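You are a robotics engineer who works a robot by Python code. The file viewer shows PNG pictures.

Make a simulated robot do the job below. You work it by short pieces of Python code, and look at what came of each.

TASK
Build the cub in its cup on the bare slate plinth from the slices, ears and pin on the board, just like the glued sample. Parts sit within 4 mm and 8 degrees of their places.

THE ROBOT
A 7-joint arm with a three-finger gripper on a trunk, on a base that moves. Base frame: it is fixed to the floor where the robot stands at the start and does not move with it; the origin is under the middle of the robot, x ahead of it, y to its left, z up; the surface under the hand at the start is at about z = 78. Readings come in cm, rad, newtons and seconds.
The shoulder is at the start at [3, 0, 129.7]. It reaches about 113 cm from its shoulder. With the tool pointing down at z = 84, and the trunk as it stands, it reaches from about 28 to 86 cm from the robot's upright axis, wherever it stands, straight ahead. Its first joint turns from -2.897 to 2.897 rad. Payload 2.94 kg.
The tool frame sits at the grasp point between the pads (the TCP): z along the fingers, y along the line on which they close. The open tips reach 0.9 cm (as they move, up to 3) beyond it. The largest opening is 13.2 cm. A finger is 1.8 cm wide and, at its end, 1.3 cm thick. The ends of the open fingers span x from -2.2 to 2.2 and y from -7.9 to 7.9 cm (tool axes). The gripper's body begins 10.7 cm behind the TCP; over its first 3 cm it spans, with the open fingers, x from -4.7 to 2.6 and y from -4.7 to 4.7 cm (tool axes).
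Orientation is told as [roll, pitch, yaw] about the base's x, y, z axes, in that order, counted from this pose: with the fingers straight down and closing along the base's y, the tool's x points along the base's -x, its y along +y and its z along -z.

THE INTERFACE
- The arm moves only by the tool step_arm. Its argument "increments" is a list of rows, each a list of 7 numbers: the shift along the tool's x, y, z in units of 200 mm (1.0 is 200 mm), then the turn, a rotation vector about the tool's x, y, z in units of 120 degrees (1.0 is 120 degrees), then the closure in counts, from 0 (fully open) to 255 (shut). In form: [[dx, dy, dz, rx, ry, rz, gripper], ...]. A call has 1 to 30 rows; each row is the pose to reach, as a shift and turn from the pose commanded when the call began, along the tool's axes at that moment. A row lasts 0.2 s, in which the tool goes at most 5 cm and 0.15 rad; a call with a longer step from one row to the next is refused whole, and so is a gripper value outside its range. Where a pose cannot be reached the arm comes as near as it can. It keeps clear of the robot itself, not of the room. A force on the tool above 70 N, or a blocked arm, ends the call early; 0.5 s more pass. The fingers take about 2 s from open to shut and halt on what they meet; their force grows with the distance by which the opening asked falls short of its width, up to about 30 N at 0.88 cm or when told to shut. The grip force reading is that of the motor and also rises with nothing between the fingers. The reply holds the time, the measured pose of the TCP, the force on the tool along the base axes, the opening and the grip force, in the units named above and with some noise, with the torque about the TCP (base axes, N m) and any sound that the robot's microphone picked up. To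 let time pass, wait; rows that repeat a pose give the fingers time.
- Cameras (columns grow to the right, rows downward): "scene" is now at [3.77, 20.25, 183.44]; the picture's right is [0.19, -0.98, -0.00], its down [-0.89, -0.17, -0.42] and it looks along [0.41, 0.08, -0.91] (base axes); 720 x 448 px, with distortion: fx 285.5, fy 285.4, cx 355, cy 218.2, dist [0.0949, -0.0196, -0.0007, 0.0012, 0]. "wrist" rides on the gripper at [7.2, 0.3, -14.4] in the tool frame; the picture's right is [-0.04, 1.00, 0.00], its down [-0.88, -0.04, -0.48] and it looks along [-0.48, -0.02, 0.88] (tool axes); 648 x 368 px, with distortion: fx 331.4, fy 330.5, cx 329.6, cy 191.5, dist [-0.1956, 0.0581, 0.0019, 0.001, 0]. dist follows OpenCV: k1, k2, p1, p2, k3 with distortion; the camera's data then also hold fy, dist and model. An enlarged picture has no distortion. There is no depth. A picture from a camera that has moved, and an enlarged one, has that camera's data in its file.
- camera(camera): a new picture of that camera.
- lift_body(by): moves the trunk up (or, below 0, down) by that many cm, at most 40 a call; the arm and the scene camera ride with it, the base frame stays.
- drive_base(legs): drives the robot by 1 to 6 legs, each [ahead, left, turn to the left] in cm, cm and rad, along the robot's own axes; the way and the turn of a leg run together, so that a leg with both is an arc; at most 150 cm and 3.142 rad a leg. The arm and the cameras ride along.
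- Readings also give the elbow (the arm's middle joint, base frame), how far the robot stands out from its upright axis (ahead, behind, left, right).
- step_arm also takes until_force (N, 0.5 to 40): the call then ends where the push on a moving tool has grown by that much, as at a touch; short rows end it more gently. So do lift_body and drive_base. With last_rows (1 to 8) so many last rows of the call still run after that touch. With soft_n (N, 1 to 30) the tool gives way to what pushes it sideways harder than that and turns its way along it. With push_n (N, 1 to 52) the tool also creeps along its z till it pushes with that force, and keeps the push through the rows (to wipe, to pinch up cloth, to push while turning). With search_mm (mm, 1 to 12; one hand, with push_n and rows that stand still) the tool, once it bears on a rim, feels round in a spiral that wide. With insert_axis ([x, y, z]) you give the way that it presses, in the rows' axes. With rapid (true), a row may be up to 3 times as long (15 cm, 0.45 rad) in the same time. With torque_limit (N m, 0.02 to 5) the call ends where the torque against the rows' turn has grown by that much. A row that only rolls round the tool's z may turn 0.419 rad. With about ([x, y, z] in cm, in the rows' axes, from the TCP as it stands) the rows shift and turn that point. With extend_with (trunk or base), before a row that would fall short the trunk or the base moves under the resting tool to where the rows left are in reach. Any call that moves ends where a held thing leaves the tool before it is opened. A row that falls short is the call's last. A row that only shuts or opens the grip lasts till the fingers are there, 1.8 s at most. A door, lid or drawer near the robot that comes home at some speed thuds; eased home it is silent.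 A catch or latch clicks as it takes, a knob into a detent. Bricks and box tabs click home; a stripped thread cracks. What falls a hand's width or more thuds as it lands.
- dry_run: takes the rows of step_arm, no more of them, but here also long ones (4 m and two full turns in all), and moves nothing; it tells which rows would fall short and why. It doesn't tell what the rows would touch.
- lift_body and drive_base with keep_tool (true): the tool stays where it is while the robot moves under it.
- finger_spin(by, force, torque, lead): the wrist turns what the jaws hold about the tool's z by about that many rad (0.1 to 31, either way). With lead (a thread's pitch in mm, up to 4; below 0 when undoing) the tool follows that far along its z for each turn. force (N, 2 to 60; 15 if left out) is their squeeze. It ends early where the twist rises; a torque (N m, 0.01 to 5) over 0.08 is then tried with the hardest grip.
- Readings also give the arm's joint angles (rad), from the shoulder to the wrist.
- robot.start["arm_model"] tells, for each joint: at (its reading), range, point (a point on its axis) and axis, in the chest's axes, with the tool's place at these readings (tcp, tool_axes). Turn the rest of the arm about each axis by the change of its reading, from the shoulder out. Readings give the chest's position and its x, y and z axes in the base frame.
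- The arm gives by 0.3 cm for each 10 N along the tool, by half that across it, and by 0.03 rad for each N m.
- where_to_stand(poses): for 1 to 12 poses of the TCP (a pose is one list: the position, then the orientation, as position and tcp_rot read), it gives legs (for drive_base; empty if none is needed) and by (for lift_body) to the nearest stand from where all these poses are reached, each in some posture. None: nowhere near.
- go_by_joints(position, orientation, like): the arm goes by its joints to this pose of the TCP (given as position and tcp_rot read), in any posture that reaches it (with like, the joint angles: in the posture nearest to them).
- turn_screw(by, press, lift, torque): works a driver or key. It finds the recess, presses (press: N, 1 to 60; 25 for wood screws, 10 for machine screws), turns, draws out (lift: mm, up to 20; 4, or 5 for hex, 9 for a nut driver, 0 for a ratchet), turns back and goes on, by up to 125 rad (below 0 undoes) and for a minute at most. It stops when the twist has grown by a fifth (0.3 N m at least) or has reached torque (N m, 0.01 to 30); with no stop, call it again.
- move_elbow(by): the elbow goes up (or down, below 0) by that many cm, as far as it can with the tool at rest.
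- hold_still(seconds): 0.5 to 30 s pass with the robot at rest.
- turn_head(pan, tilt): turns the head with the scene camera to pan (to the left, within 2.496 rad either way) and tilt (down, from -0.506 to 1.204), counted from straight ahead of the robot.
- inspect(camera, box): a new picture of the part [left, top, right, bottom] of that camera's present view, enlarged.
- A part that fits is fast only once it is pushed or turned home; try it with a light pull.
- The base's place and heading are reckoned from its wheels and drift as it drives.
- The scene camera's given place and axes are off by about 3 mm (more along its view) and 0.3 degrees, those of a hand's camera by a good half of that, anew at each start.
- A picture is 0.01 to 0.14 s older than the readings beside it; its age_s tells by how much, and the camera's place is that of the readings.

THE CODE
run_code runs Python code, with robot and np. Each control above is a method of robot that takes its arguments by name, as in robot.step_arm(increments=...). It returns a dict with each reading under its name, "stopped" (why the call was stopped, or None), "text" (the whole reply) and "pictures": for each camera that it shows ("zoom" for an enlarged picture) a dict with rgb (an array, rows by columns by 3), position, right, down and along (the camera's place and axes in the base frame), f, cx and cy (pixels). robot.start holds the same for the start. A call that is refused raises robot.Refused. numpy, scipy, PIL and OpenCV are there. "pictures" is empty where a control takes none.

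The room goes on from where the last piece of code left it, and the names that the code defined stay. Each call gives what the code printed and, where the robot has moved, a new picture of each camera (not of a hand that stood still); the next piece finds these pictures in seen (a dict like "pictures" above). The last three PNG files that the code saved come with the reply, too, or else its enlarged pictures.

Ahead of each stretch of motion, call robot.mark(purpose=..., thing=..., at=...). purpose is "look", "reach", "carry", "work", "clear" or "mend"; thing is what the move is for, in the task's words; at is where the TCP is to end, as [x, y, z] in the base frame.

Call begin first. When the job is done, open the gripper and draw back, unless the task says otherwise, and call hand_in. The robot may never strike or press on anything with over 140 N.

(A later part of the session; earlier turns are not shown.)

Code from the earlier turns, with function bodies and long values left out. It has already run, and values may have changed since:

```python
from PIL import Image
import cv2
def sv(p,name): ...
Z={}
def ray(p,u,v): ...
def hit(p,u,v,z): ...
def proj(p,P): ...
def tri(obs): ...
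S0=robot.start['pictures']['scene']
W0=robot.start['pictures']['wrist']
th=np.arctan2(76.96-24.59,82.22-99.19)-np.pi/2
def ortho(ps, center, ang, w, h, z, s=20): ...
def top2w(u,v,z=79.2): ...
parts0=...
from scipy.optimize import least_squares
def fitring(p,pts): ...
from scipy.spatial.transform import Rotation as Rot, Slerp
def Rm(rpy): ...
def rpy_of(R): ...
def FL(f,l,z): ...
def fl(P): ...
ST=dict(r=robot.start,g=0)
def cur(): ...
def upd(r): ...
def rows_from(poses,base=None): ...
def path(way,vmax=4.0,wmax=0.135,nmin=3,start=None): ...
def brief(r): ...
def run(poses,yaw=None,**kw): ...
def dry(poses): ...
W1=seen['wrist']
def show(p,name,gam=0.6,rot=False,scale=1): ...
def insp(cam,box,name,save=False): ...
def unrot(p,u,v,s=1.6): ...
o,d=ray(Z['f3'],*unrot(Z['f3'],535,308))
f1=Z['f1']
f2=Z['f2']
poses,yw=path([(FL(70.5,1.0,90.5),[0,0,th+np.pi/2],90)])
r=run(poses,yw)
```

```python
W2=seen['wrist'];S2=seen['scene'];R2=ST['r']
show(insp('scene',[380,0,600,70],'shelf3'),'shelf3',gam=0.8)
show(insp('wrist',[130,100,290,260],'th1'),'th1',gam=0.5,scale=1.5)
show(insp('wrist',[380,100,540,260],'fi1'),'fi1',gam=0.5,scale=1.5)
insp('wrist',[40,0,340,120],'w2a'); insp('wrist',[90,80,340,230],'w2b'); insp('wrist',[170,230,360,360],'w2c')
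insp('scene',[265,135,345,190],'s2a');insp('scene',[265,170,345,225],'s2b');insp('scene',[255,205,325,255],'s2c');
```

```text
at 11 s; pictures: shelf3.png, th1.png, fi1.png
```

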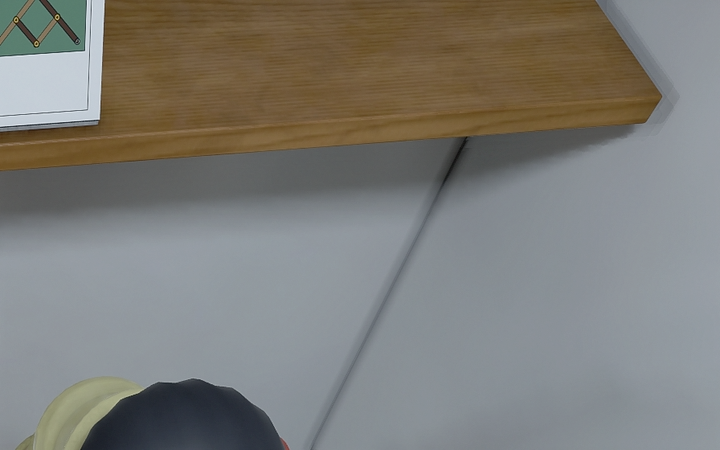

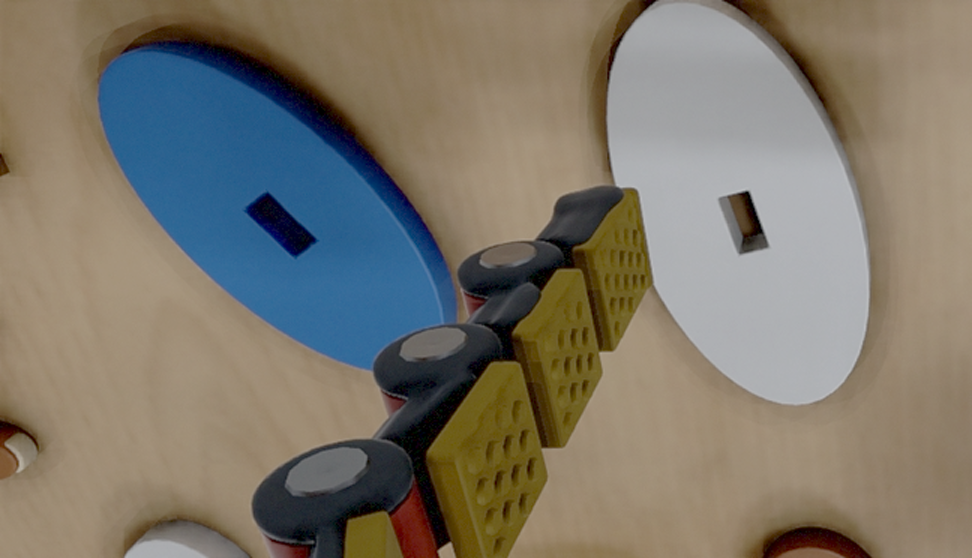

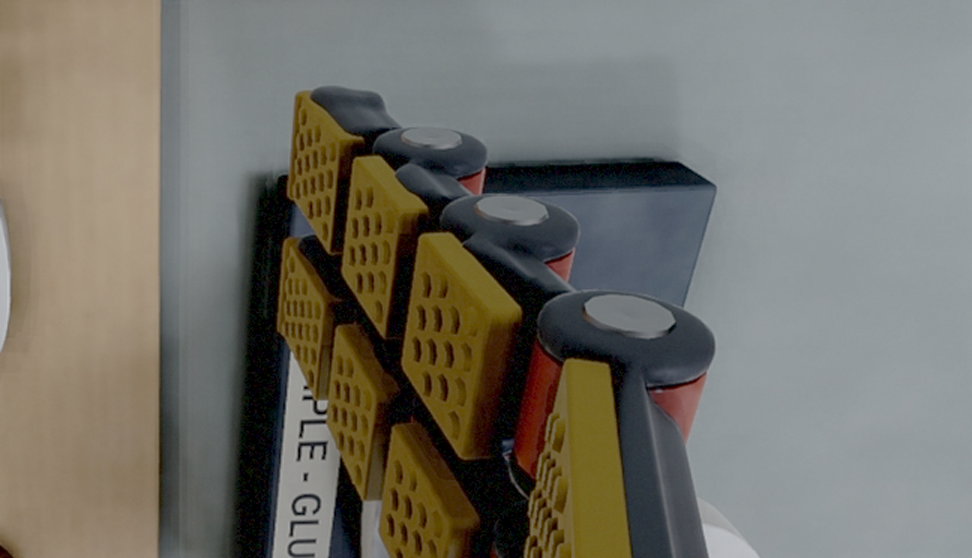

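```python
X,res=tri([(Z['shelf2'],712,9),(Z['shelf3'],647,123)]); print('shelf',fl(X),res)
def un(u,v,s): return (u+.5)/s-.5,(v+.5)/s-.5
def intool(p,r):
    P=np.array(r['position'],float);R=Rm(r['tcp_rot']); q=dict(p)
    q['position']=R.T@(np.array(p['position'])-P)
    for k in ('right','down','along'): q[k]=R.T@np.array(p[k])
    return q
def hitax(p,u,v,ax,val):
    o,d=ray(p,u,v); return o+d*(val-o[ax])/d[ax]
t1=intool(Z['th1'],R2); t2=intool(Z['fi1'],R2)
print({k:np.round(t1[k],4).tolist() for k in ('position','right','down','along')})
for nm,(u,v),x in [('thumb tip near',(637,189),.9),('thumb tip far',(652,283),-.9),('thumb pad top near',(586,254),.9),('thumb pad top far',(614,349),-.9)]:
    print(nm,hitax(t1,*un(u,v,1.5),0,x),hitax(t1,*un(u,v,1.5),1,-4.285))
for nm,(u,v),x in [('f1 tip near',(296,93),2.2),('f1 tip far',(287,194),.4),('f2 tip near',(285,240),-.4),('f2 tip far',(277,326),-2.2),('f1 top near',(343,145),2.2),('f1 top far',(330,252),.4)]:
    print(nm,hitax(t2,*un(u,v,1.5),0,x),hitax(t2,*un(u,v,1.5),1,4.285))
# rim hole and blue5 hole
X,res=tri([(Z['th1'],*un(744,222,1.5)),(Z['b4'],360,249.5)]);print('rim',fl(X),res)
X,res=tri([(Z['th1'],*un(281,224,1.5)),(Z['b2'],353,358.5)]);print('blue5',fl(X),res)
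X,res=tri([(Z['th1'],*un(744,222,1.5)),(W1,255.5,6)]);print('rim',fl(X),res)
X,res=tri([(W2,224.5,294),(W1,45,50.5)]);print('yellow',fl(X),res)
X,res=tri([(W2,306.5,287),(W1,149,113)]);print('eyes',fl(X),res)
X,res=tri([(W2,311.5,342),(W1,102,154)]);print('hlong',fl(X),res)
```

```text
shelf [ 83.51 -49.33 140.13] [array([-0.9, -0.3]), array([1.3, 0.4])]
{'position': [7.3155, 0.3383, -14.3277], 'right': [-0.0419, 0.9992, 0.0011], 'down': [-0.8791, -0.0364, -0.4753], 'along': [-0.4749, -0.0209, 0.8798]}
thumb tip near [ 0.9  -4.45  2.72] [ 1.13 -4.29  2.11]
thumb tip far [-0.9  -4.47  2.71] [-0.58 -4.29  2.05]
thumb pad top near [ 0.9  -4.64  0.06] [ 1.36 -4.29 -0.96]
thumb pad top far [-0.9  -4.59  0.33] [-0.4  -4.29 -0.57]
f1 tip near [2.2  4.38 2.83] [2.32 4.29 2.41]
f1 tip far [0.4  4.36 2.85] [0.54 4.29 2.51]
f2 tip near [-0.4   4.35  2.68] [-0.27  4.29  2.4 ]
f2 tip far [-2.2   4.35  2.8 ] [-2.04  4.29  2.52]
f1 top near [2.2  4.49 0.17] [ 2.45  4.29 -0.54]
f1 top far [0.4  4.52 0.41] [ 0.79  4.29 -0.42]
rim [74.81  4.95 77.93] [array([ 0.1, -0. ]), array([ 0., -0.])]
blue5 [87.64  4.47 77.69] [array([ 8. , -2.7]), array([-1.3, -6.8])]
rim [74.48  4.21 79.85] [array([0.1, 1.5]), array([ 0.6, -0.6])]
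yellow [82.78 19.9  79.65] [array([-0.1,  0.3]), array([ 0.3, -0.3])]
eyes [73.46 18.53 80.05] [array([-0.1,  0.5]), array([ 0.4, -0.4])]
hlong [73.65 28.1  79.98] [array([-0.1,  0.6]), array([ 0.5, -0.5])]
at 11 s; pictures: none, as the robot has not moved
```

```python
for u,v in [(646,178),(600,280),(570,343)]: print(fl(hit(W2,u,v,78)))
for u,v in [(646,150),(400,228),(165,296)]: print(fl(hit(W1,u,v,78)))
leg=FL(20.0,21.0,0)
r=upd(robot.drive_base(legs=[[float(leg[0]),float(leg[1]),0.0]])); brief(r); print(r['robot x, y, heading'])
```

```text
[36.66  7.88 78.  ]
[36.28 22.6  78.  ]
[35.59 35.58 78.  ]
[ 35.36 -23.91  78.  ]
[36.48 10.85 78.  ]
[36.72 75.38 78.  ]
t 13.7 pos [79.38 48.18 90.93] fl [90.37 21.36 90.93] rot [-0.001, 0.004, 1.883] F [0.0, -0.1, 0.1] w 8.57 gf 0.2 stop None
  j [-0.34, 0.892, 0.557, 1.096, 0.0, 0.588, -1.546] elbow [ 62.66  20.65 149.89] trunk [-43.9, 10.1] []
[12.62, 25.93, -0.003]
at 14 s; pictures: scene, wrist
```

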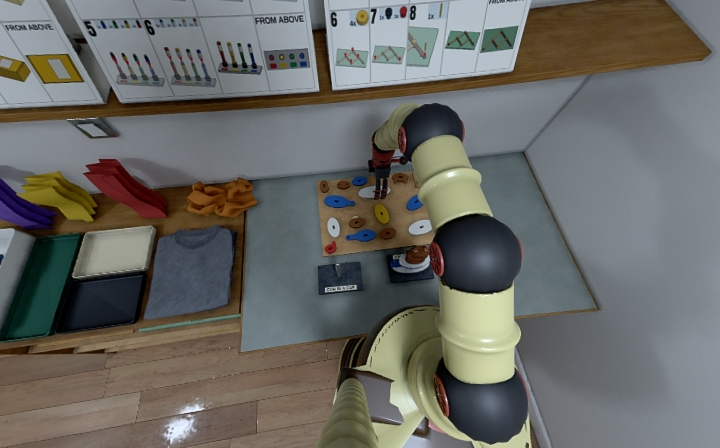

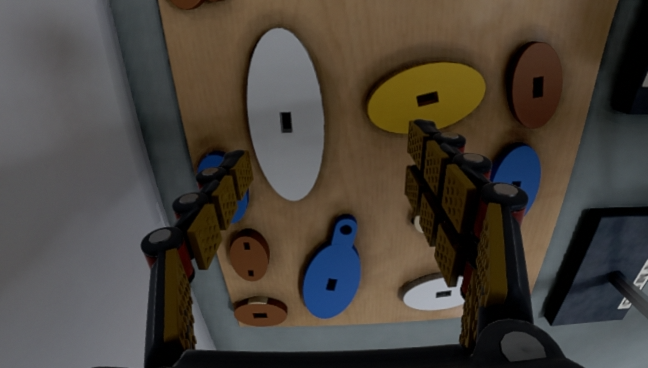

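```python
W3=seen['wrist'];S3=seen['scene'];R3=ST['r']
show(insp('wrist',[170,20,410,210],'w3a'),'w3a',gam=0.6,scale=1.5)
insp('wrist',[350,30,570,150],'w3b'); insp('wrist',[210,200,400,335],'w3c'); insp('wrist',[520,190,648,340],'w3d')
insp('wrist',[240,95,335,150],'w3hole')
show(insp('scene',[308,250,378,300],'s3post'),'s3post',gam=0.6,scale=1.5)
show(insp('scene',[312,170,442,260],'s3b'),'s3b',gam=0.7,scale=1.5)
print({k:np.round(intool(Z['w3a'],R3)[k],4).tolist() for k in ('position','right','down','along')})
```

```text
{'position': [7.339, 0.4442, -14.4512], 'right': [-0.0447, 0.999, -0.0003], 'down': [-0.8779, -0.0395, -0.4772], 'along': [-0.4767, -0.021, 0.8788]}
at 14 s; pictures: w3a.png, s3post.png, s3b.png
```

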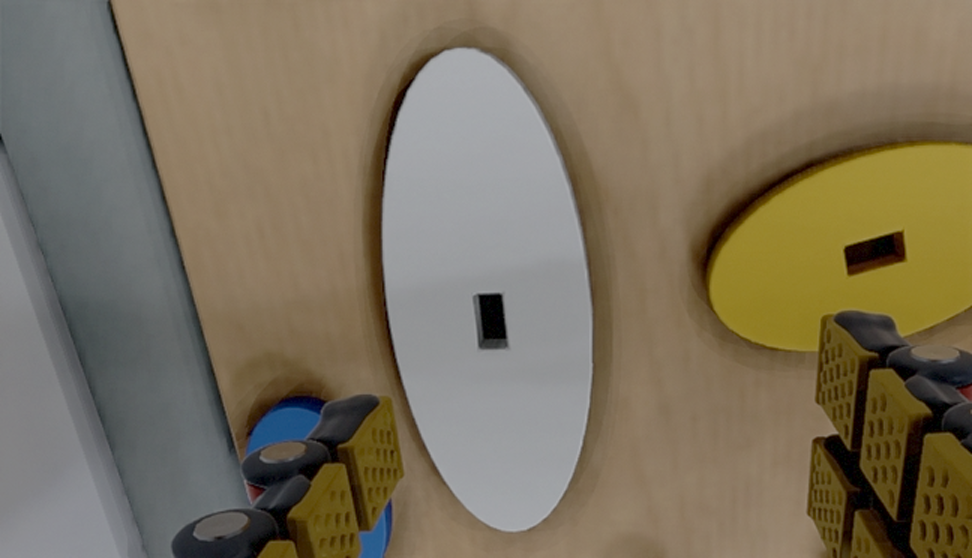

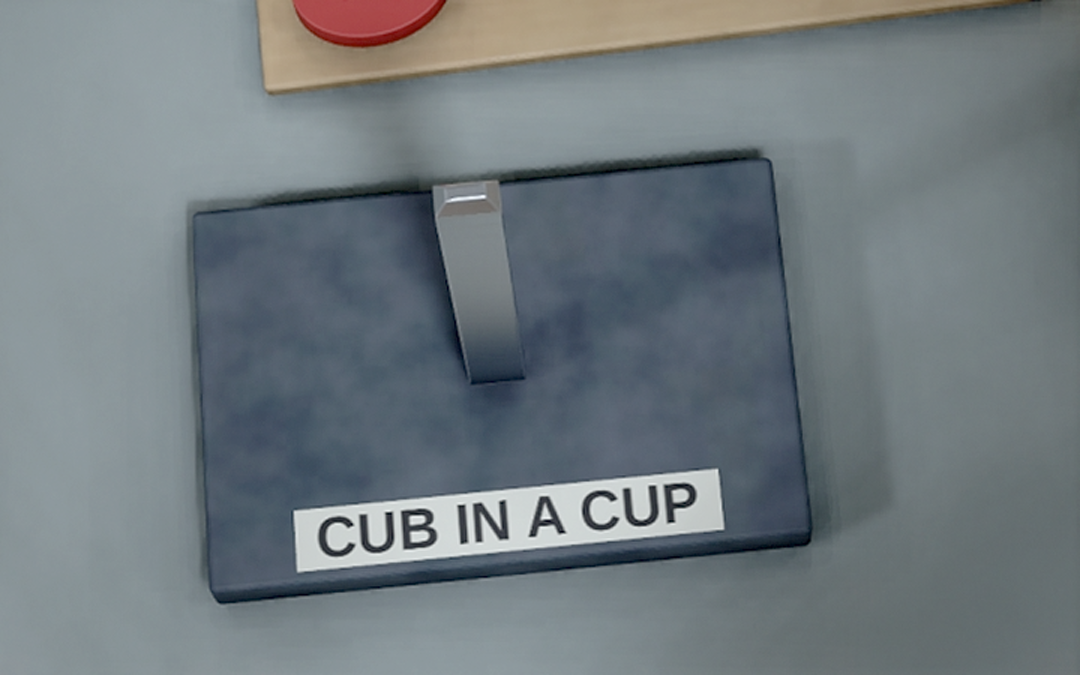

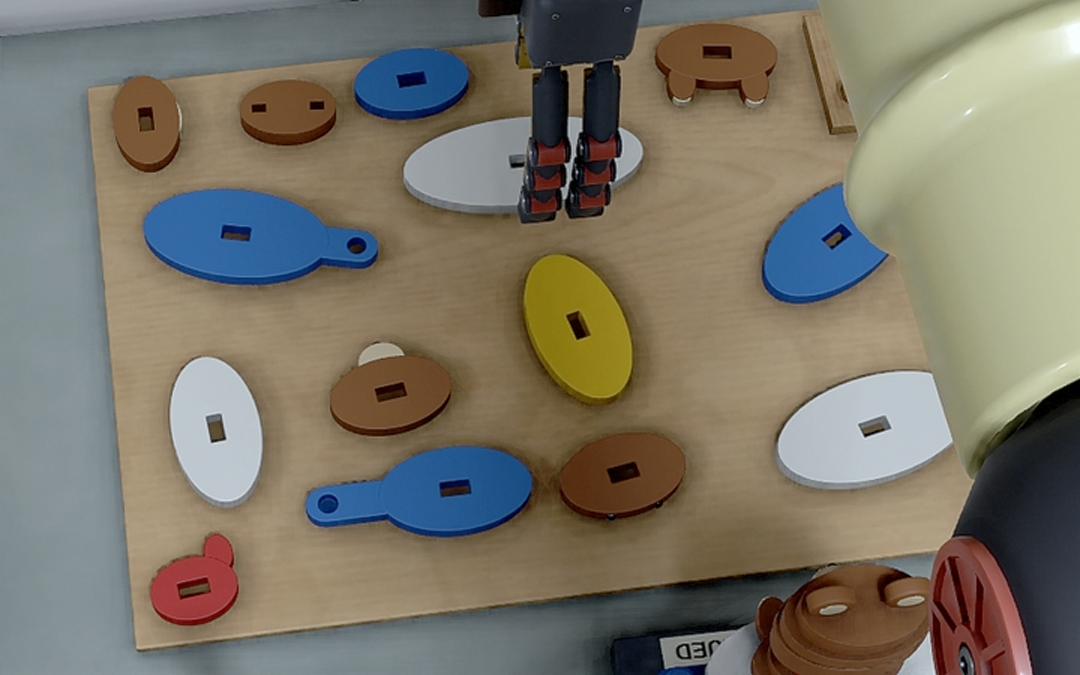

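```python
from scipy.ndimage import map_coordinates, gaussian_filter, gaussian_filter1d
def prep(p,sig=1.0):
    if '_g' not in p:
        im=(p['rgb'].astype(np.float32)/255.+0.02)**0.5
        p['_g']=np.stack([gaussian_filter(im[...,c],sig) for c in range(3)],-1)
    return p['_g']
def edges(p,uv,nrm,rng):
    G=prep(p); s=np.arange(-rng-2,rng+2.01,0.5)
    pts=uv[:,None,:]+s[None,:,None]*nrm[:,None,:]
    tan=np.stack([-nrm[:,1],nrm[:,0]],1)
    prof=0
    for k in (-1.5,0,1.5):
        q=pts+k*tan[:,None,:]
        prof=prof+np.stack([map_coordinates(G[...,c],[q[...,1],q[...,0]],order=1,mode='nearest') for c in range(3)],-1)/3
    g=np.linalg.norm(np.gradient(prof,0.5,axis=1),axis=2)
    gw=g*np.exp(-0.5*(s/(rng*1.0))**2); gw[:,:3]=0; gw[:,-3:]=0
    i=np.clip(gw.argmax(1),2,len(s)-3); n=np.arange(len(i))
    for _ in range(3): i=np.clip(i+(g[n,i+1]>g[n,i]).astype(int)-(g[n,i-1]>g[n,i]).astype(int),2,len(s)-3)
    a,b,c=g[n,i-1],g[n,i],g[n,i+1]
    off=s[i]+0.5*np.clip(0.5*(a-c)/(a-2*b+c-1e-9),-1,1)
    H,W=G.shape[:2]
    ok=(uv[:,0]>3)&(uv[:,0]<W-4)&(uv[:,1]>3)&(uv[:,1]<H-4)&(b>0.004)
    return uv+off[:,None]*nrm,ok,b
def rect_pts(hl,hw,n=8,fr=0.7):
    t=np.linspace(-fr,fr,n); m=max(4,n*2//3); s=np.linspace(-fr*0.85,fr*0.85,m)
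    P=np.r_[np.c_[t*hl/2,0*t+hw/2],np.c_[t*hl/2,0*t-hw/2],np.c_[0*s+hl/2,s*hw/2],np.c_[0*s-hl/2,s*hw/2]]
    T=np.r_[np.tile([1.,0],(2*n,1)),np.tile([0,1.],(2*m,1))]
    return P,T
def slice_model(q,ell=True,hole=True,skip=None):
    Ps=[];Ts=[]
    if ell:
        t=np.linspace(0,2*np.pi,72,endpoint=False)
        P=np.c_[q['a']*np.cos(t),q['b']*np.sin(t)];T=np.c_[-q['a']*np.sin(t),q['b']*np.cos(t)]
        if skip is not None:
            m=np.ones(len(t),bool)
            for lo,hi in skip: m&=~(((np.degrees(t)-lo)%360)<=((hi-lo)%360))
            P=P[m];T=T[m]
        Ps.append(P);Ts.append(T/np.linalg.norm(T,axis=1)[:,None])
    if hole:
        P,T=rect_pts(q['hl'],q['hw']); Ps.append(P+[q.get('hx',0),q.get('hy',0)]);Ts.append(T)
    P=np.vstack(Ps);T=np.vstack(Ts)
    R=Rot.from_euler('xyz',[q.get('rx',0),q.get('ry',0),q['psi']]).as_matrix()
    return np.c_[P,np.zeros(len(P))]@R.T+[q['x'],q['y'],q['z']],np.c_[T,np.zeros(len(T))]@R.T
def fit(ps,q,free,model,rngs=(10,6,4,3,2.5),mask=None,verbose=True):
    q=dict(q)
    for rng in rngs:
        data=[]
        P,T=model(q)
        for p in ps:
            uv=proj(p,P); t=proj(p,P+0.01*T)-uv; t/=np.linalg.norm(t,axis=1)[:,None]; n=np.c_[-t[:,1],t[:,0]]
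            e,ok,st=edges(p,uv,n,rng)
            if p.get('_mask') is not None:
                H,W=p['_mask'].shape; ok&=~p['_mask'][np.clip(uv[:,1].astype(int),0,H-1),np.clip(uv[:,0].astype(int),0,W-1)]
            data.append((p,e,n,ok))
        def res(x):
            qq=dict(q); qq.update(zip(free,x)); P,_=model(qq)
            return np.concatenate([(((proj(p,P)-e)*n).sum(1))[ok] for p,e,n,ok in data])
        s=least_squares(res,[q.get(k,0) for k in free],loss='cauchy',f_scale=max(0.6,rng/4),x_scale=0.05)
        q.update(zip(free,s.x))
    q['_med']=float(np.median(np.abs(s.fun))); q['_n']=len(s.fun); q['_in']=float(np.mean(np.abs(s.fun)<1.2))
    return q
def overlay(p,P,name,gam=0.55,scale=1.5,extra=None):
    im=(255*(p['rgb']/255.)**gam).astype(np.uint8); im=cv2.resize(im,None,fx=scale,fy=scale,interpolation=cv2.INTER_CUBIC)
    for pts,col in [(P,(0,255,0))]+([(extra,(255,0,255))] if extra is not None else []):
        for u,v in proj(p,pts): 
            if abs(u)<5000 and abs(v)<5000: cv2.circle(im,(int(((u+.5)*scale-.5)*16),int(((v+.5)*scale-.5)*16)),18,col,-1,cv2.LINE_AA,4)
    if name: Image.fromarray(im).save(name+'.png')
    return im
def pq(n,q):
    P=fl(np.array([q['x'],q['y'],q['z']]))
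    print(n,'f,l,z',P,'psi-th %.1f'%np.degrees(q['psi']-th),' '.join('%s %.3f'%(k,q[k]) for k in ('a','b','hl','hw','hx','hy','rx','ry','_med','_in') if k in q))
# psi = direction of the long axis. angles below: in the top view, counter-clockwise from 'to the right'
dims=dict(saucer=(7.2,3.15,0),foot=(2.6,1.85,85),blue2=(3.5,2.25,2),hlong=(4.3,2.55,0),yellow=(4.85,2.75,99),blue5=(5.2,2.85,32),hshort=(5.45,3.0,-13),rim=(5.9,3.05,14),
 paws=(3.65,2.1,-5),belly=(3.15,1.95,90),red=(2.4,1.75,6),brS=(2.7,2.0,79),muzzle=(3.5,2.2,4),eyes=(3.55,2.3,9),brM=(3.4,2.2,89),crown=(2.9,1.95,-4),spare=(4.6,2.5,95))
skips=dict(hlong=[(145,215)],hshort=[(335,25)],paws=[(215,250),(290,325)],red=[(25,75)],muzzle=[(62,118)],rim=[(215,275)])
Q0={}
for n,(a,bb,ang) in dims.items():
    u,v=parts0[n]; P=top2w(u,v); o=np.array(S0['position']); zt=79.8 if n!='crown' else 80.4
    P=o+(P-o)*(zt-o[2])/(P[2]-o[2])
    q=dict(x=P[0],y=P[1],z=zt,psi=th-np.pi/2+np.radians(ang),a=a,b=bb,hl=1.75,hw=0.95)
    ps=[Z[k] for k in ('b1','b2','b3','b4')]
    ps=[p for p in ps if np.any((proj(p,slice_model(q)[0])>0).all(1)&(proj(p,slice_model(q)[0])<[720,450]).all(1))]
    m=lambda qq:slice_model(qq,hole=n!='crown',skip=skips.get(n))
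    q=fit(ps,q,['x','y','psi','a','b']+(['hl','hw','hx','hy'] if n!='crown' else []),m,rngs=(5,4,3,2.5)); Q0[n]=q; pq(n,q)
P=hit(Z['w3a'],*un(491,321,1.5),79.8)
q=dict(Q0['saucer']); q.update(x=P[0],y=P[1],hx=0,hy=0)
q=fit([Z['w3a']],q,['x','y','psi','a','b','hl','hw','hx','hy'],slice_model); pq('saucer w',q); qs=q
overlay(Z['w3a'],slice_model(q)[0],'ov');
```

```text
saucer f,l,z [93.02 22.21 79.8 ] psi-th -90.2 a 7.184 b 2.981 hl 1.708 hw 0.896 hx 0.017 hy -0.000 _med 0.066 _in 1.000
foot f,l,z [88.31 -5.08 79.8 ] psi-th -1.6 a 2.477 b 1.788 hl 1.611 hw 0.869 hx 0.036 hy -0.015 _med 0.071 _in 0.980
blue2 f,l,z [99.43 28.1  79.8 ] psi-th -87.1 a 3.488 b 2.192 hl 1.685 hw 0.871 hx 0.002 hy 0.011 _med 0.051 _in 0.980
hlong f,l,z [72.83 29.16 79.8 ] psi-th -89.6 a 4.299 b 2.488 hl 1.705 hw 0.858 hx -0.006 hy 0.017 _med 0.051 _in 1.000
yellow f,l,z [81.88 20.74 79.8 ] psi-th 13.1 a 4.763 b 2.686 hl 1.664 hw 0.882 hx 0.016 hy -0.015 _med 0.146 _in 1.000
blue5 f,l,z [85.71  4.76 79.8 ] psi-th -58.3 a 5.172 b 2.777 hl 1.665 hw 0.903 hx 0.015 hy 0.009 _med 0.172 _in 1.000
hshort f,l,z [90.27 39.7  79.8 ] psi-th -103.7 a 5.501 b 2.884 hl 1.704 hw 0.885 hx -0.004 hy 0.002 _med 0.052 _in 1.000
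rim f,l,z [73.66  5.19 79.8 ] psi-th -77.8 a 5.790 b 2.982 hl 1.681 hw 0.865 hx 0.005 hy 0.003 _med 0.043 _in 1.000
paws f,l,z [99.08  9.31 79.8 ] psi-th -98.4 a 3.693 b 2.090 hl 1.706 hw 0.843 hx -0.005 hy 0.010 _med 0.078 _in 0.976
belly f,l,z [98.62 44.34 79.8 ] psi-th 0.9 a 3.088 b 2.001 hl 1.637 hw 0.864 hx 0.016 hy 0.002 _med 0.061 _in 0.990
red f,l,z [68.82 44.11 79.8 ] psi-th -83.4 a 2.389 b 1.794 hl 1.704 hw 0.897 hx -0.005 hy -0.004 _med 0.043 _in 0.977
brS f,l,z [80.84 -4.65 79.8 ] psi-th -10.8 a 2.668 b 2.004 hl 1.635 hw 0.903 hx 0.009 hy -0.009 _med 0.212 _in 0.971
muzzle f,l,z [79.06 31.98 79.8 ] psi-th -82.6 a 3.504 b 2.203 hl 1.686 hw 0.855 hx -0.009 hy 0.002 _med 0.049 _in 0.954
eyes f,l,z [72.64 19.72 79.8 ] psi-th -80.1 a 3.603 b 2.284 hl 1.686 hw 0.912 hx -0.002 hy -0.014 _med 0.224 _in 0.986
brM f,l,z [72.51 -4.44 79.8 ] psi-th 1.2 a 3.385 b 2.203 hl 1.650 hw 0.866 hx 0.009 hy -0.001 _med 0.069 _in 0.969
crown f,l,z [98.   35.74 80.4 ] psi-th -93.8 a 2.893 b 1.893 hl 1.750 hw 0.950 _med 0.061 _in 0.972
spare f,l,z [78.06 42.03 79.8 ] psi-th 5.4 a 4.482 b 2.498 hl 1.669 hw 0.892 hx 0.018 hy 0.002 _med 0.074 _in 1.000
saucer w f,l,z [93.76 21.37 79.8 ] psi-th -89.9 a 7.228 b 3.025 hl 1.672 hw 0.706 hx -0.021 hy -0.071 _med 0.074 _in 0.990
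at 14 s; pictures: ov.png
```

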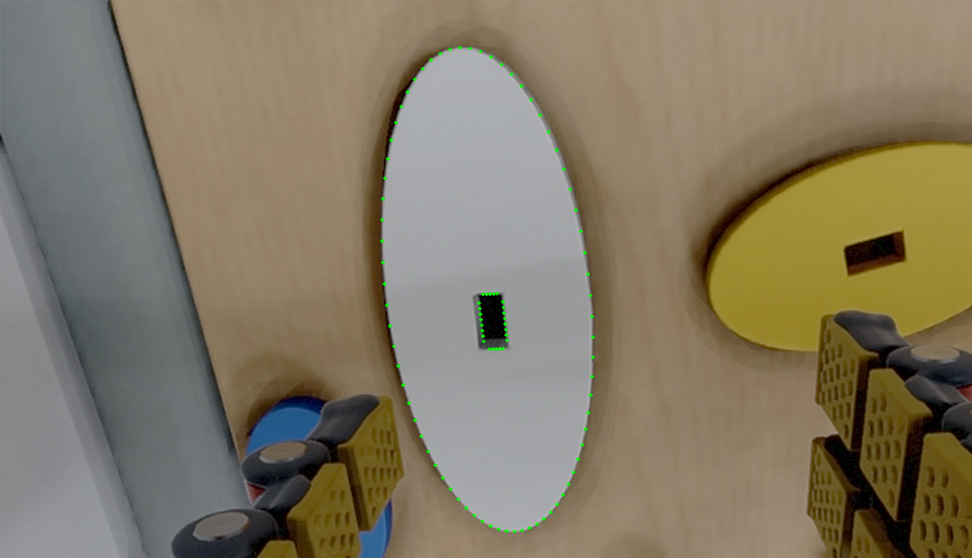

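```python
CT=[]
def addct(p,r):
    q=intool(p,r); CT.append((q['position'],np.array([q['right'],q['down'],q['along']]).T))
addct(W0,robot.start); addct(W2,R2); addct(W3,R3)
def camtool():
    return np.mean([c[0] for c in CT],0),Rot.from_matrix(np.array([c[1] for c in CT])).mean().as_matrix()
def toolpose(p):
    c,M=camtool(); Rw=Rot.from_matrix(np.array([p['right'],p['down'],p['along']]).T).as_matrix(); R=Rw@M.T
    return np.array(p['position'])-R@c,R
def tcam(p):
    c,M=camtool(); q=dict(p); q.update(position=c,right=M[:,0],down=M[:,1],along=M[:,2]); return q
def snap():
    w=robot.camera(camera='wrist')['pictures']['wrist']; addct(w,ST['r']); ST['w']=w; ST['pose']=toolpose(w); return w
def cur():
    if ST.get('pose') is not None: return ST['pose']
    return np.array(ST['r']['position'],float),Rm(ST['r']['tcp_rot'])
def upd(r):
    if 'position' in r: ST['r']=r; ST['pose']=None; snap()
    return r
_path=path
def path(way,**kw):
    if 'start' not in kw:
        p,R=cur(); kw['start']=(p,rpy_of(R),ST['g'])
    return _path(way,**kw)
ST['w']=W3; ST['pose']=toolpose(W3)
off=np.array([qs['x']-Q0['saucer']['x'],qs['y']-Q0['saucer']['y']])
for n,pn in dict(yellow='w3b',eyes='w3b',hshort='w3c',crown='w3c',belly='w3c').items():
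    q=dict(Q0[n]); q['x']+=off[0]; q['y']+=off[1]; q['hx']=q['hy']=0
    q=fit([Z[pn]],q,['x','y','psi','a','b'],lambda qq:slice_model(qq,hole=False,skip=skips.get(n)),rngs=(14,8,5,3,2.5)); pq(n,q); print('   d',fl(np.array([q['x']-Q0[n]['x'],q['y']-Q0[n]['y'],0])),np.degrees(q['psi']-Q0[n]['psi']).round(1),q['a']/Q0[n]['a'])
def cnt(w): return 255*(1-w/13.2)
G=np.array([qs['x'],qs['y'],85.5]); yaw=qs['psi']+np.pi
poses,yw=path([(G,[0,0,yaw],cnt(7.8))],vmax=2.5)
r=run(poses,yw); print(fl(cur()[0]),rpy_of(cur()[1]).round(4).tolist(),yaw)
```

```text
yellow f,l,z [82.52 19.91 79.8 ] psi-th 13.1 a 4.818 b 2.698 hl 1.664 hw 0.882 hx 0.000 hy 0.000 _med 0.152 _in 0.944
   d [ 0.63 -0.83  0.  ] 0.1 1.0115153655737201
eyes f,l,z [73.13 18.9  79.8 ] psi-th -81.3 a 3.592 b 2.283 hl 1.686 hw 0.912 hx 0.000 hy 0.000 _med 0.202 _in 0.944
   d [ 0.5  -0.82  0.  ] -1.2 0.9967084257029348
hshort f,l,z [90.91 38.95 79.8 ] psi-th -103.9 a 5.500 b 2.891 hl 1.704 hw 0.885 hx 0.000 hy 0.000 _med 0.126 _in 1.000
   d [ 0.64 -0.75  0.  ] -0.2 0.9998584622475489
crown f,l,z [98.87 34.82 80.4 ] psi-th -94.1 a 2.876 b 1.892 hl 1.750 hw 0.950 hx 0.000 hy 0.000 _med 0.085 _in 0.944
   d [ 0.86 -0.92  0.  ] -0.2 0.9939079243046036
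belly f,l,z [99.3  43.65 79.8 ] psi-th 1.5 a 3.119 b 2.006 hl 1.637 hw 0.864 hx 0.000 hy 0.000 _med 0.078 _in 0.972
   d [ 0.68 -0.7   0.  ] 0.6 1.010107749849201
t 15.7 pos [82.63 49.38 85.42] fl [93.83 21.5  85.42] rot [-0.004, -0.002, 1.884] F [0.5, 0.6, 0.8] w 7.89 gf 0.0 stop None
  j [-0.34, 1.094, 0.487, 0.918, 0.002, 0.634, -1.548] elbow [ 65.09  20.65 143.2 ] trunk [-43.9, 10.1] ["joints allow a turn about the tool's z of: [4.538, -1.396]"]
[93.79 21.36 85.41] [-0.0011, -0.0004, 1.8825] 1.8855861817130635
at 16 s; pictures: scene, wrist
```

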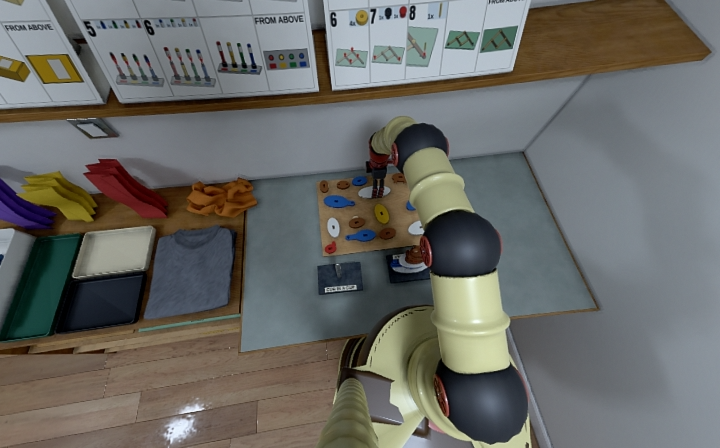

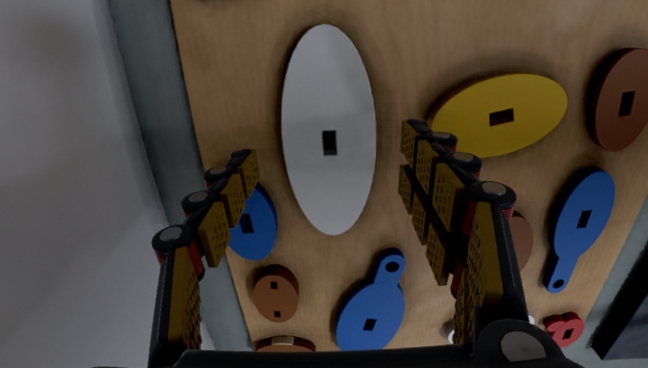

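```python
R4=ST['r']
p4=insp('wrist',[200,15,460,245],'w4a')
q=fit([p4],qs,['x','y','psi','a','b'],lambda qq:slice_model(qq,hole=False)); pq('single',q)
q=fit([p4,Z['w3a']],qs,['x','y','z','psi','a','b'],lambda qq:slice_model(qq,hole=False)); pq('both',q); qs2=q
p4b=insp('wrist',[420,60,600,170],'w4b')
qy=dict(Q0['yellow']); qy['x']+=off[0]; qy['y']+=off[1]
q=fit([p4b,Z['w3b']],qy,['x','y','z','psi','a','b'],lambda qq:slice_model(qq,hole=False)); pq('yellow both',q)
show(insp('wrist',[205,135,295,215],'th2'),'th2',gam=0.5,scale=1.5)
show(insp('wrist',[375,110,475,220],'fi2'),'fi2',gam=0.5,scale=1.5)
print(camtool())
```

```text
single f,l,z [93.8  21.28 79.8 ] psi-th -89.9 a 7.202 b 3.003 hl 1.672 hw 0.706 hx -0.021 hy -0.071 _med 0.068 _in 1.000
both f,l,z [93.81 21.45 79.38] psi-th -89.9 a 7.362 b 3.069 hl 1.672 hw 0.706 hx -0.021 hy -0.071 _med 0.257 _in 0.951
yellow both f,l,z [82.41 19.98 79.43] psi-th 13.4 a 4.899 b 2.722 hl 1.664 hw 0.882 hx 0.016 hy -0.015 _med 0.507 _in 0.768
(array([  7.33,   0.35, -14.37]), array([[-0.04, -0.88, -0.47],
       [ 1.  , -0.04, -0.02],
       [ 0.  , -0.48,  0.88]]))
at 16 s; pictures: th2.png, fi2.png
```

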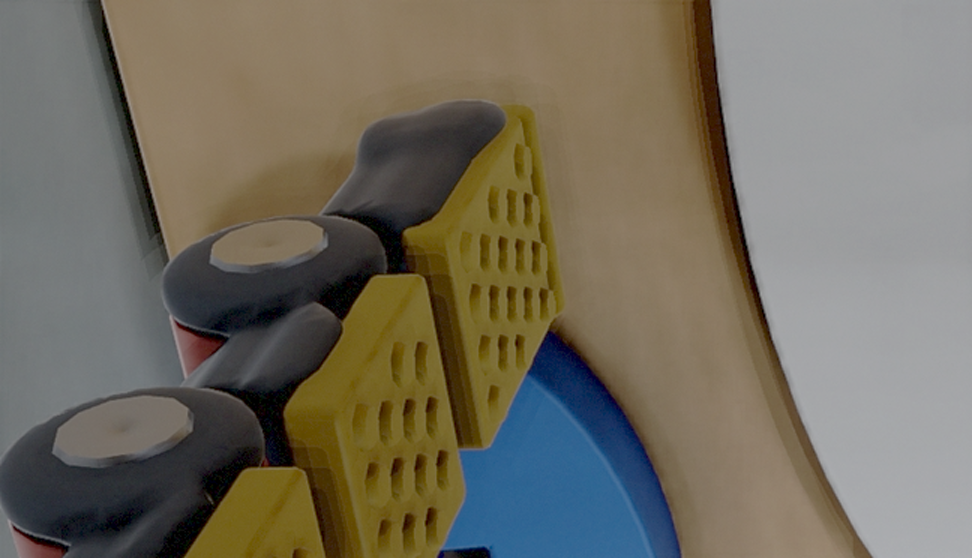

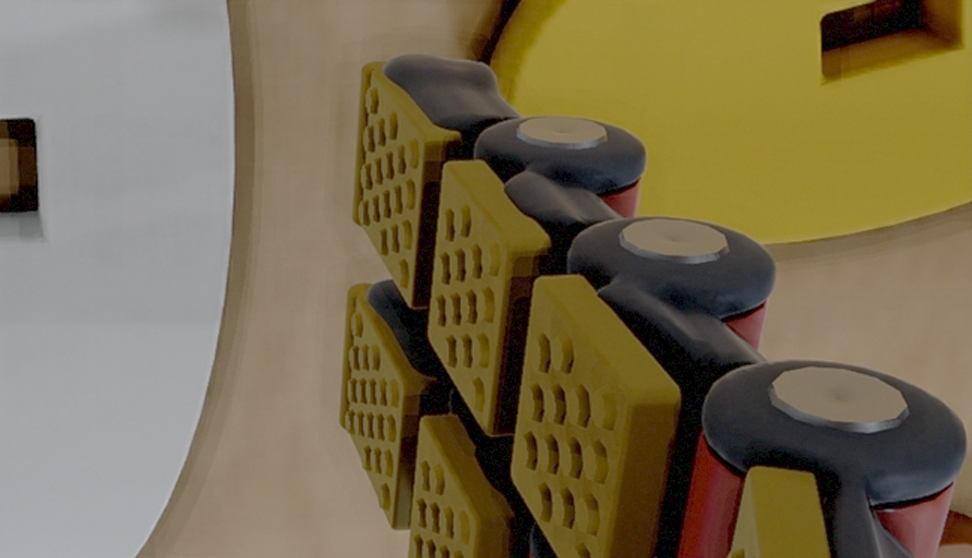

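```python
t1=tcam(Z['th2']);t2=tcam(Z['fi2']);w=7.89
for nm,t,(u,v),x,sg in [('th near',t1,(530,107),.9,-1),('th far',t1,(563,305),-.9,-1),('f1 near',t2,(363,66),2.2,1),('f1 far',t2,(353,218),.4,1),('f2 near',t2,(348,287),-.4,1),('f2 far',t2,(340,425),-2.2,1)]:
    print(nm,hitax(t,*un(u,v,1.5),0,x),hitax(t,*un(u,v,1.5),1,sg*w/2))
Rg=Rm([0,0,qs['psi']+np.pi]); xy=np.array([(qs['x']+qs2['x'])/2,(qs['y']+qs2['y'])/2]); print(fl(np.r_[xy,0]))
g=ST['g']
zs=[84.9,84.1,83.3,82.7,82.3]+list(np.arange(82.1,80.6,-0.1))
r=run([(np.r_[xy,z],Rg,g) for z in zs],until_force=2.5); print(fl(cur()[0])); print(r['text'])
```

```text
th near [ 0.9  -4.12  2.88] [ 1.15 -3.94  2.22]
th far [-0.9  -4.1   2.85] [-0.61 -3.94  2.25]
f1 near [2.2  4.03 2.89] [2.31 3.94 2.51]
f1 far [0.4  4.03 2.94] [0.56 3.94 2.53]
f2 near [-0.4   3.99  2.79] [-0.3   3.94  2.57]
f2 far [-2.2   3.98  2.71] [-2.1   3.94  2.54]
[93.79 21.41  0.  ]
t 19.5 pos [82.58 49.41 81.45] fl [93.79 21.55 81.45] rot [0.0, 0.0, 1.893] F [-0.4, 0.5, 0.5] w 7.89 gf 0.3 stop stopped in row 15: the force on the tool changed by as much as was asked; the commanded pose now lies on the row's line, as far along as the tool got
  j [-0.34, 1.187, 0.471, 0.855, 0.0, 0.621, -1.555] elbow [ 65.25  20.85 140.06] trunk [-43.9, 10.1] ["joints allow a turn about the tool's z of: [4.538, -1.396]", "stopped in row 15: the force on the tool changed by as much as was asked; the commanded pose now lies on the row's line, as far along as the tool got"]
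[93.68 21.5  81.46]
time: 19.5
position: [82.58, 49.41, 81.45]
tcp_rot: [0.0, 0.0, 1.893]
wrist_force: [-0.4, 0.5, 0.5]
wrist_torque: [-0.01, 0.02, -0.02]
gripper_width: 7.89
grip_force: 0.3
joint angles: [-0.34, 1.187, 0.471, 0.855, 0.0, 0.621, -1.555]
elbow: [55.64, 39.95, 140.06]
joints allow a turn about the tool's z of: [4.538, -1.396]
trunk travel left (down, up): [-43.9, 10.1]
robot x, y, heading: [12.61, 25.91, -0.003]
stands out: [76.2, 27.9, 29.5, 27.0]
chest position: [13.44, 26.19, 137.42]
chest axes: [[1.0, -0.0042, -0.0064], [0.0041, 1.0, -0.0031], [0.0064, 0.003, 1.0]]
head pan, tilt: [0.194, 1.136]
stopped in row 15: the force on the tool changed by as much as was asked; the commanded pose now lies on the row's line, as far along as the tool got
at 19 s; pictures: scene, wrist
```

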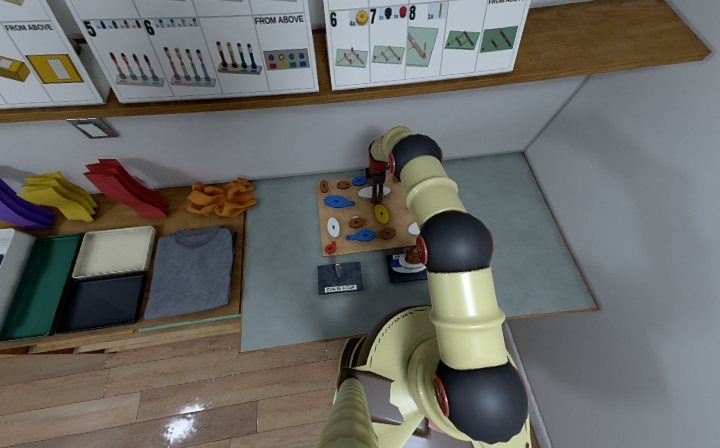

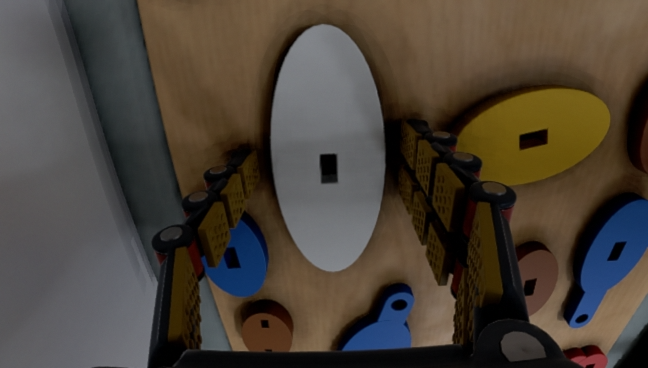

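```python
p5=insp('wrist',[200,15,460,280],'w5a')
q=fit([p5],qs,['x','y','z','psi'],lambda qq:slice_model(dict(qq,a=7.2,b=3.0),hole=False)); pq('at touch',q)
P,R=cur()
Pg=np.r_[q['x'],q['y'],81.78]; Rg=Rm([0,0,q['psi']+np.pi])
r=run([(Pg,Rg,ST['g']),(Pg,Rg,cnt(5.35))]); print(fl(cur()[0]),rpy_of(cur()[1]).round(4).tolist())
```

```text
at touch f,l,z [93.68 21.39 79.85] psi-th -89.9 a 7.228 b 3.025 hl 1.672 hw 0.706 hx -0.021 hy -0.071 _med 0.101 _in 1.000
t 21.1 pos [82.62 49.19 81.94] fl [93.76 21.33 81.94] rot [0.002, 0.001, 1.883] F [0.5, 0.1, 0.2] w 5.97 gf 17.6 stop None
  j [-0.34, 1.183, 0.468, 0.857, -0.002, 0.63, -1.545] elbow [ 65.04  20.58 140.04] trunk [-43.9, 10.1] ["joints allow a turn about the tool's z of: [4.538, -1.396]"]
[93.86 21.29 81.83] [0.0019, 0.0022, 1.884]
at 21 s; pictures: scene, wrist, 057_zoom.png
```

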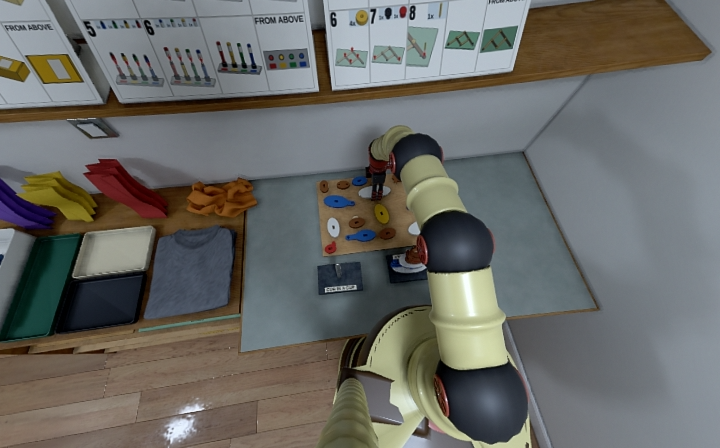

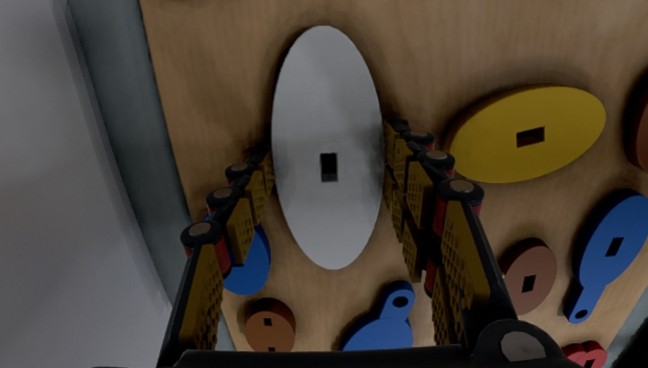

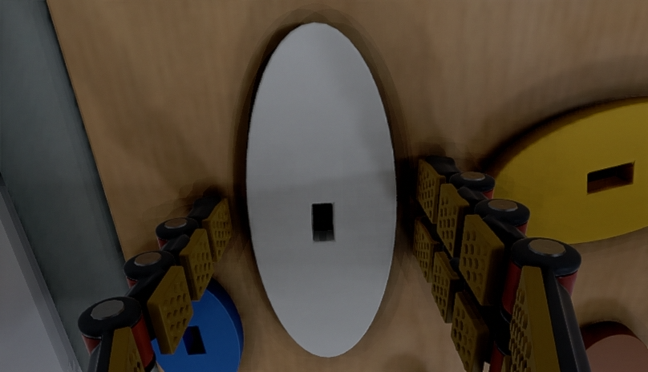

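```python
def inhand(n,box=None,free=('x','y','z','psi'),q0=None,name='ih',hole=False,skip=None,rngs=(12,7,4,3,2.5)):
    """pose of the held slice's top face in the tool frame (z along the fingers)"""
    q=dict(a=DIM[n][0],b=DIM[n][1],hl=1.69,hw=0.89,x=0,y=0,z=2.0,psi=0.)
    if q0: q.update(q0)
    m=lambda qq:slice_model(qq,hole=hole,skip=skip)
    w=tcam(ST['w']); uv=proj(w,slice_model(q)[0]); lo=uv.min(0)-14; hi=uv.max(0)+14
    p=tcam(insp('wrist',[max(lo[0],0),max(lo[1],0),min(hi[0],648),min(hi[1],368)],name))
    q=fit([p],q,list(free),m,rngs=rngs)
    print('in hand',n,' '.join('%s %.3f'%(k,q[k]) for k in ('x','y','z','a','b','_med','_in')),'psi %.2f'%np.degrees(q['psi']),'rx,ry %.2f %.2f'%(np.degrees(q.get('rx',0)),np.degrees(q.get('ry',0))))
    return q,p
DIM=dict(saucer=(7.2,3.0),foot=(2.5,1.8),blue2=(3.5,2.2),hlong=(4.3,2.5),yellow=(4.8,2.7),blue5=(5.2,2.8),hshort=(5.5,2.9),rim=(5.8,3.0),paws=(3.7,2.1),belly=(3.1,2.0),red=(2.4,1.8),brS=(2.7,2.0),muzzle=(3.5,2.2),eyes=(3.6,2.3),brM=(3.4,2.2),crown=(2.9,1.9))
h0,p=inhand('saucer'); inhand('saucer',free=('x','y','z','psi','rx','ry'),q0=h0)
P,R=cur(); yaw=th+np.pi/2-0.01
robot.mark(purpose='carry',thing='white saucer slice',at=[float(x) for x in FL(57.5,41,88)])
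g=ST['g']
poses,yw=path([(P+[0,0,3.5],[0,0,yaw],g),(FL(80,32,95),[0,0,yaw],g),(FL(64.5,44,103),[0,0,yaw],g)])
dry(poses)
r=run(poses,yw); print(fl(cur()[0]),rpy_of(cur()[1]).round(4).tolist())
h1,p=inhand('saucer',q0=h0); inhand('saucer',free=('x','y','z','psi','rx','ry'),q0=h0)
show(insp('wrist',[370,20,490,130],'post1'),'post1',gam=0.5,scale=1.5)
```

```text
in hand saucer x 0.066 y -0.027 z 1.898 a 7.200 b 3.000 _med 0.088 _in 1.000 psi -0.14 rx,ry 0.00 0.00
in hand saucer x 2.189 y -3.305 z -17.372 a 7.200 b 3.000 _med 0.098 _in 0.875 psi 35.14 rx,ry 43.25 -19.99
14 rows: every row is in reach
t 24.4 pos [ 47.66  61.63 103.14] fl [ 64.34  43.94 103.14] rot [-0.002, -0.005, 1.873] F [-0.6, 0.8, 0.5] w 5.97 gf 17.5 stop None
  j [-0.843, 0.286, 0.752, 1.71, 0.005, 0.384, -1.038] elbow [ 46.94  33.68 166.69] trunk [-43.9, 10.1] ["joints allow a turn about the tool's z of: [4.014, -1.92]"]
[ 64.26  43.9  103.1 ] [-0.0017, -0.0039, 1.875]
in hand saucer x 0.054 y -0.000 z 1.942 a 7.200 b 3.000 _med 0.293 _in 0.917 psi -0.08 rx,ry 0.00 0.00
in hand saucer x 2.233 y -0.127 z -7.656 a 7.200 b 3.000 _med 0.149 _in 0.931 psi 14.31 rx,ry -55.05 43.01
at 24 s; pictures: scene, wrist, post1.png
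```

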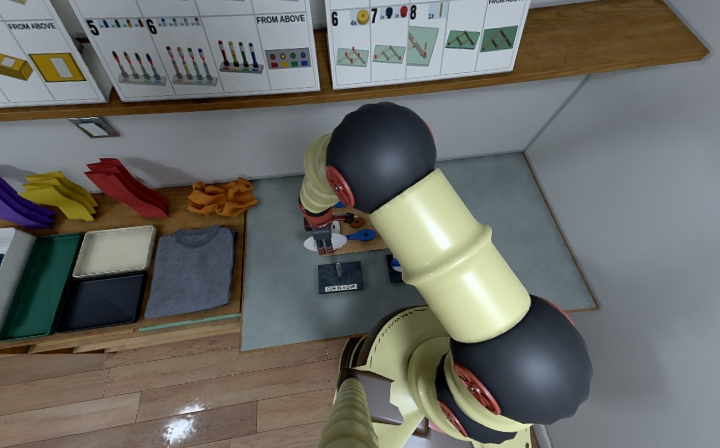

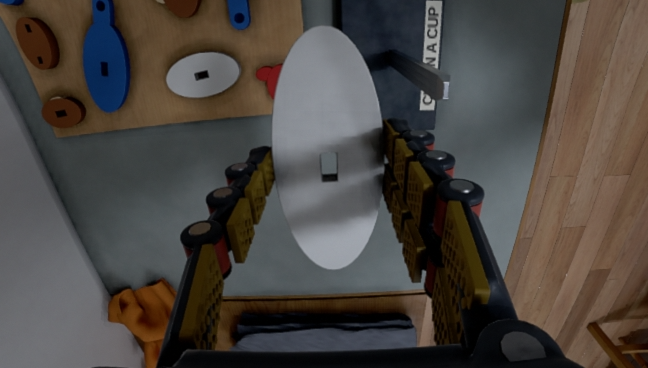

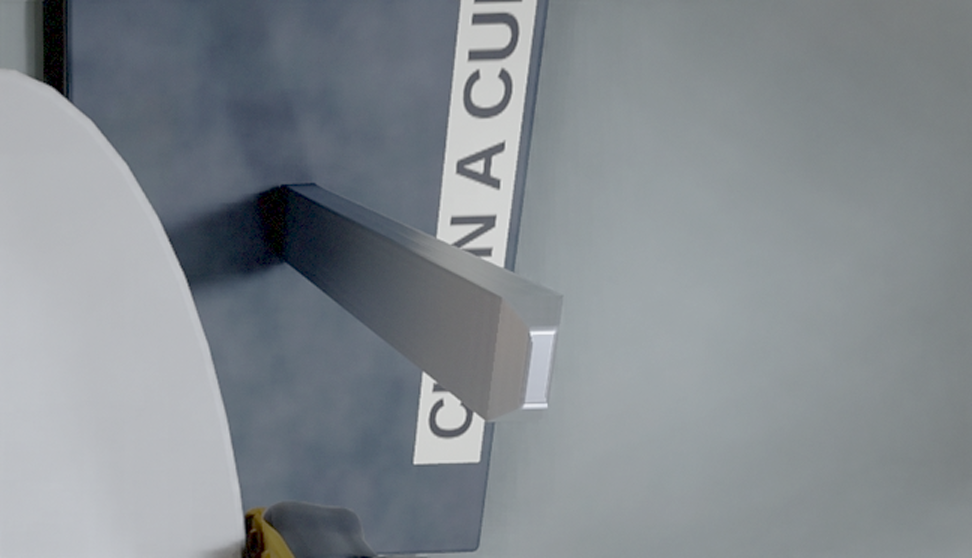

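```python
pp=Z['post1']; W6=ST['w']
pl=insp('wrist',[325,0,465,135],'pl1')
def postpts(x,zb):
    f,l,psi,L,Wd,zs,zt,L2,W2=x
    c,s=np.cos(psi),np.sin(psi)
    def P(df,dl,z): return FL(f+c*df-s*dl,l+s*df+c*dl,z)
    return np.array([P(Wd/2,-L/2,zb),P(-Wd/2,-L/2,zb),P(Wd/2,L/2,zb),P(Wd/2,-L/2,zs),P(-Wd/2,-L/2,zs),P(Wd/2,L/2,zs),P(W2/2,-L2/2,zt),P(-W2/2,-L2/2,zt),P(-W2/2,L2/2,zt),P(W2/2,L2/2,zt)])
obs=np.array([un(u,v,1.5) for u,v in [(287,186),(317,184),(282,260),(501,298),(563,296),(490,421),(530,328),(556,328),(547,409),(523,409)]])
for zb in (79.2,79.6,80.0):
    s=least_squares(lambda x:(proj(pp,postpts(x,zb))-obs).ravel(),[57.5,41,0,1.6,0.8,97,97.6,1,0.3]); print(zb,np.round(s.x,3).tolist(),np.abs(s.fun).max())
# plinth edges
for a,b_ in [((67,0),(66,90)),((537,0),(477,550)),((460,0),(414,464)),((520,0),(480,463))]:
    A=fl(hit(pp,*un(*a,1.5),79.6));B=fl(hit(pp,*un(*b_,1.5),79.6)); print(A,B,np.degrees(np.arctan2(-(B-A)[0],(B-A)[1])).round(2))
s3=Z['s3post']
C=[fl(hit(s3,*un(u,v,1.5),79.6)) for u,v in [(194,212),(772,157),(812,532),(211,590)]]; print(np.array(C),np.mean(C,0))
for A,B in [(C[1],C[0]),(C[2],C[3])]: print(np.degrees(np.arctan2(-(B-A)[0],(B-A)[1])).round(2))
show(pl,'pl1',gam=0.45,scale=1.5)
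```

```text
79.2 [56.991, 40.654, 0.003, 1.655, 0.805, 96.98, 97.591, 1.054, 0.332] 1.2369367625115046
79.6 [57.062, 40.611, 0.003, 1.637, 0.797, 97.194, 97.798, 1.043, 0.328] 1.2369370205545351
80.0 [57.133, 40.567, 0.003, 1.62, 0.788, 97.408, 98.006, 1.032, 0.325] 1.236936895889329
[62.6 35.6 79.6] [62.69 37.43 79.6 ] -2.76
[51.86 36.17 79.6 ] [51.91 49.15 79.6 ] -0.24
[53.62 36.08 79.6 ] [53.81 46.7  79.6 ] -1.05
[52.25 36.15 79.6 ] [52.07 46.77 79.6 ] 0.93
[[62.12 50.06 79.6 ]
 [61.69 33.02 79.6 ]
 [50.71 33.32 79.6 ]
 [51.19 50.34 79.6 ]] [56.43 41.68 79.6 ]
-1.45
-1.61
at 24 s; pictures: pl1.png
```

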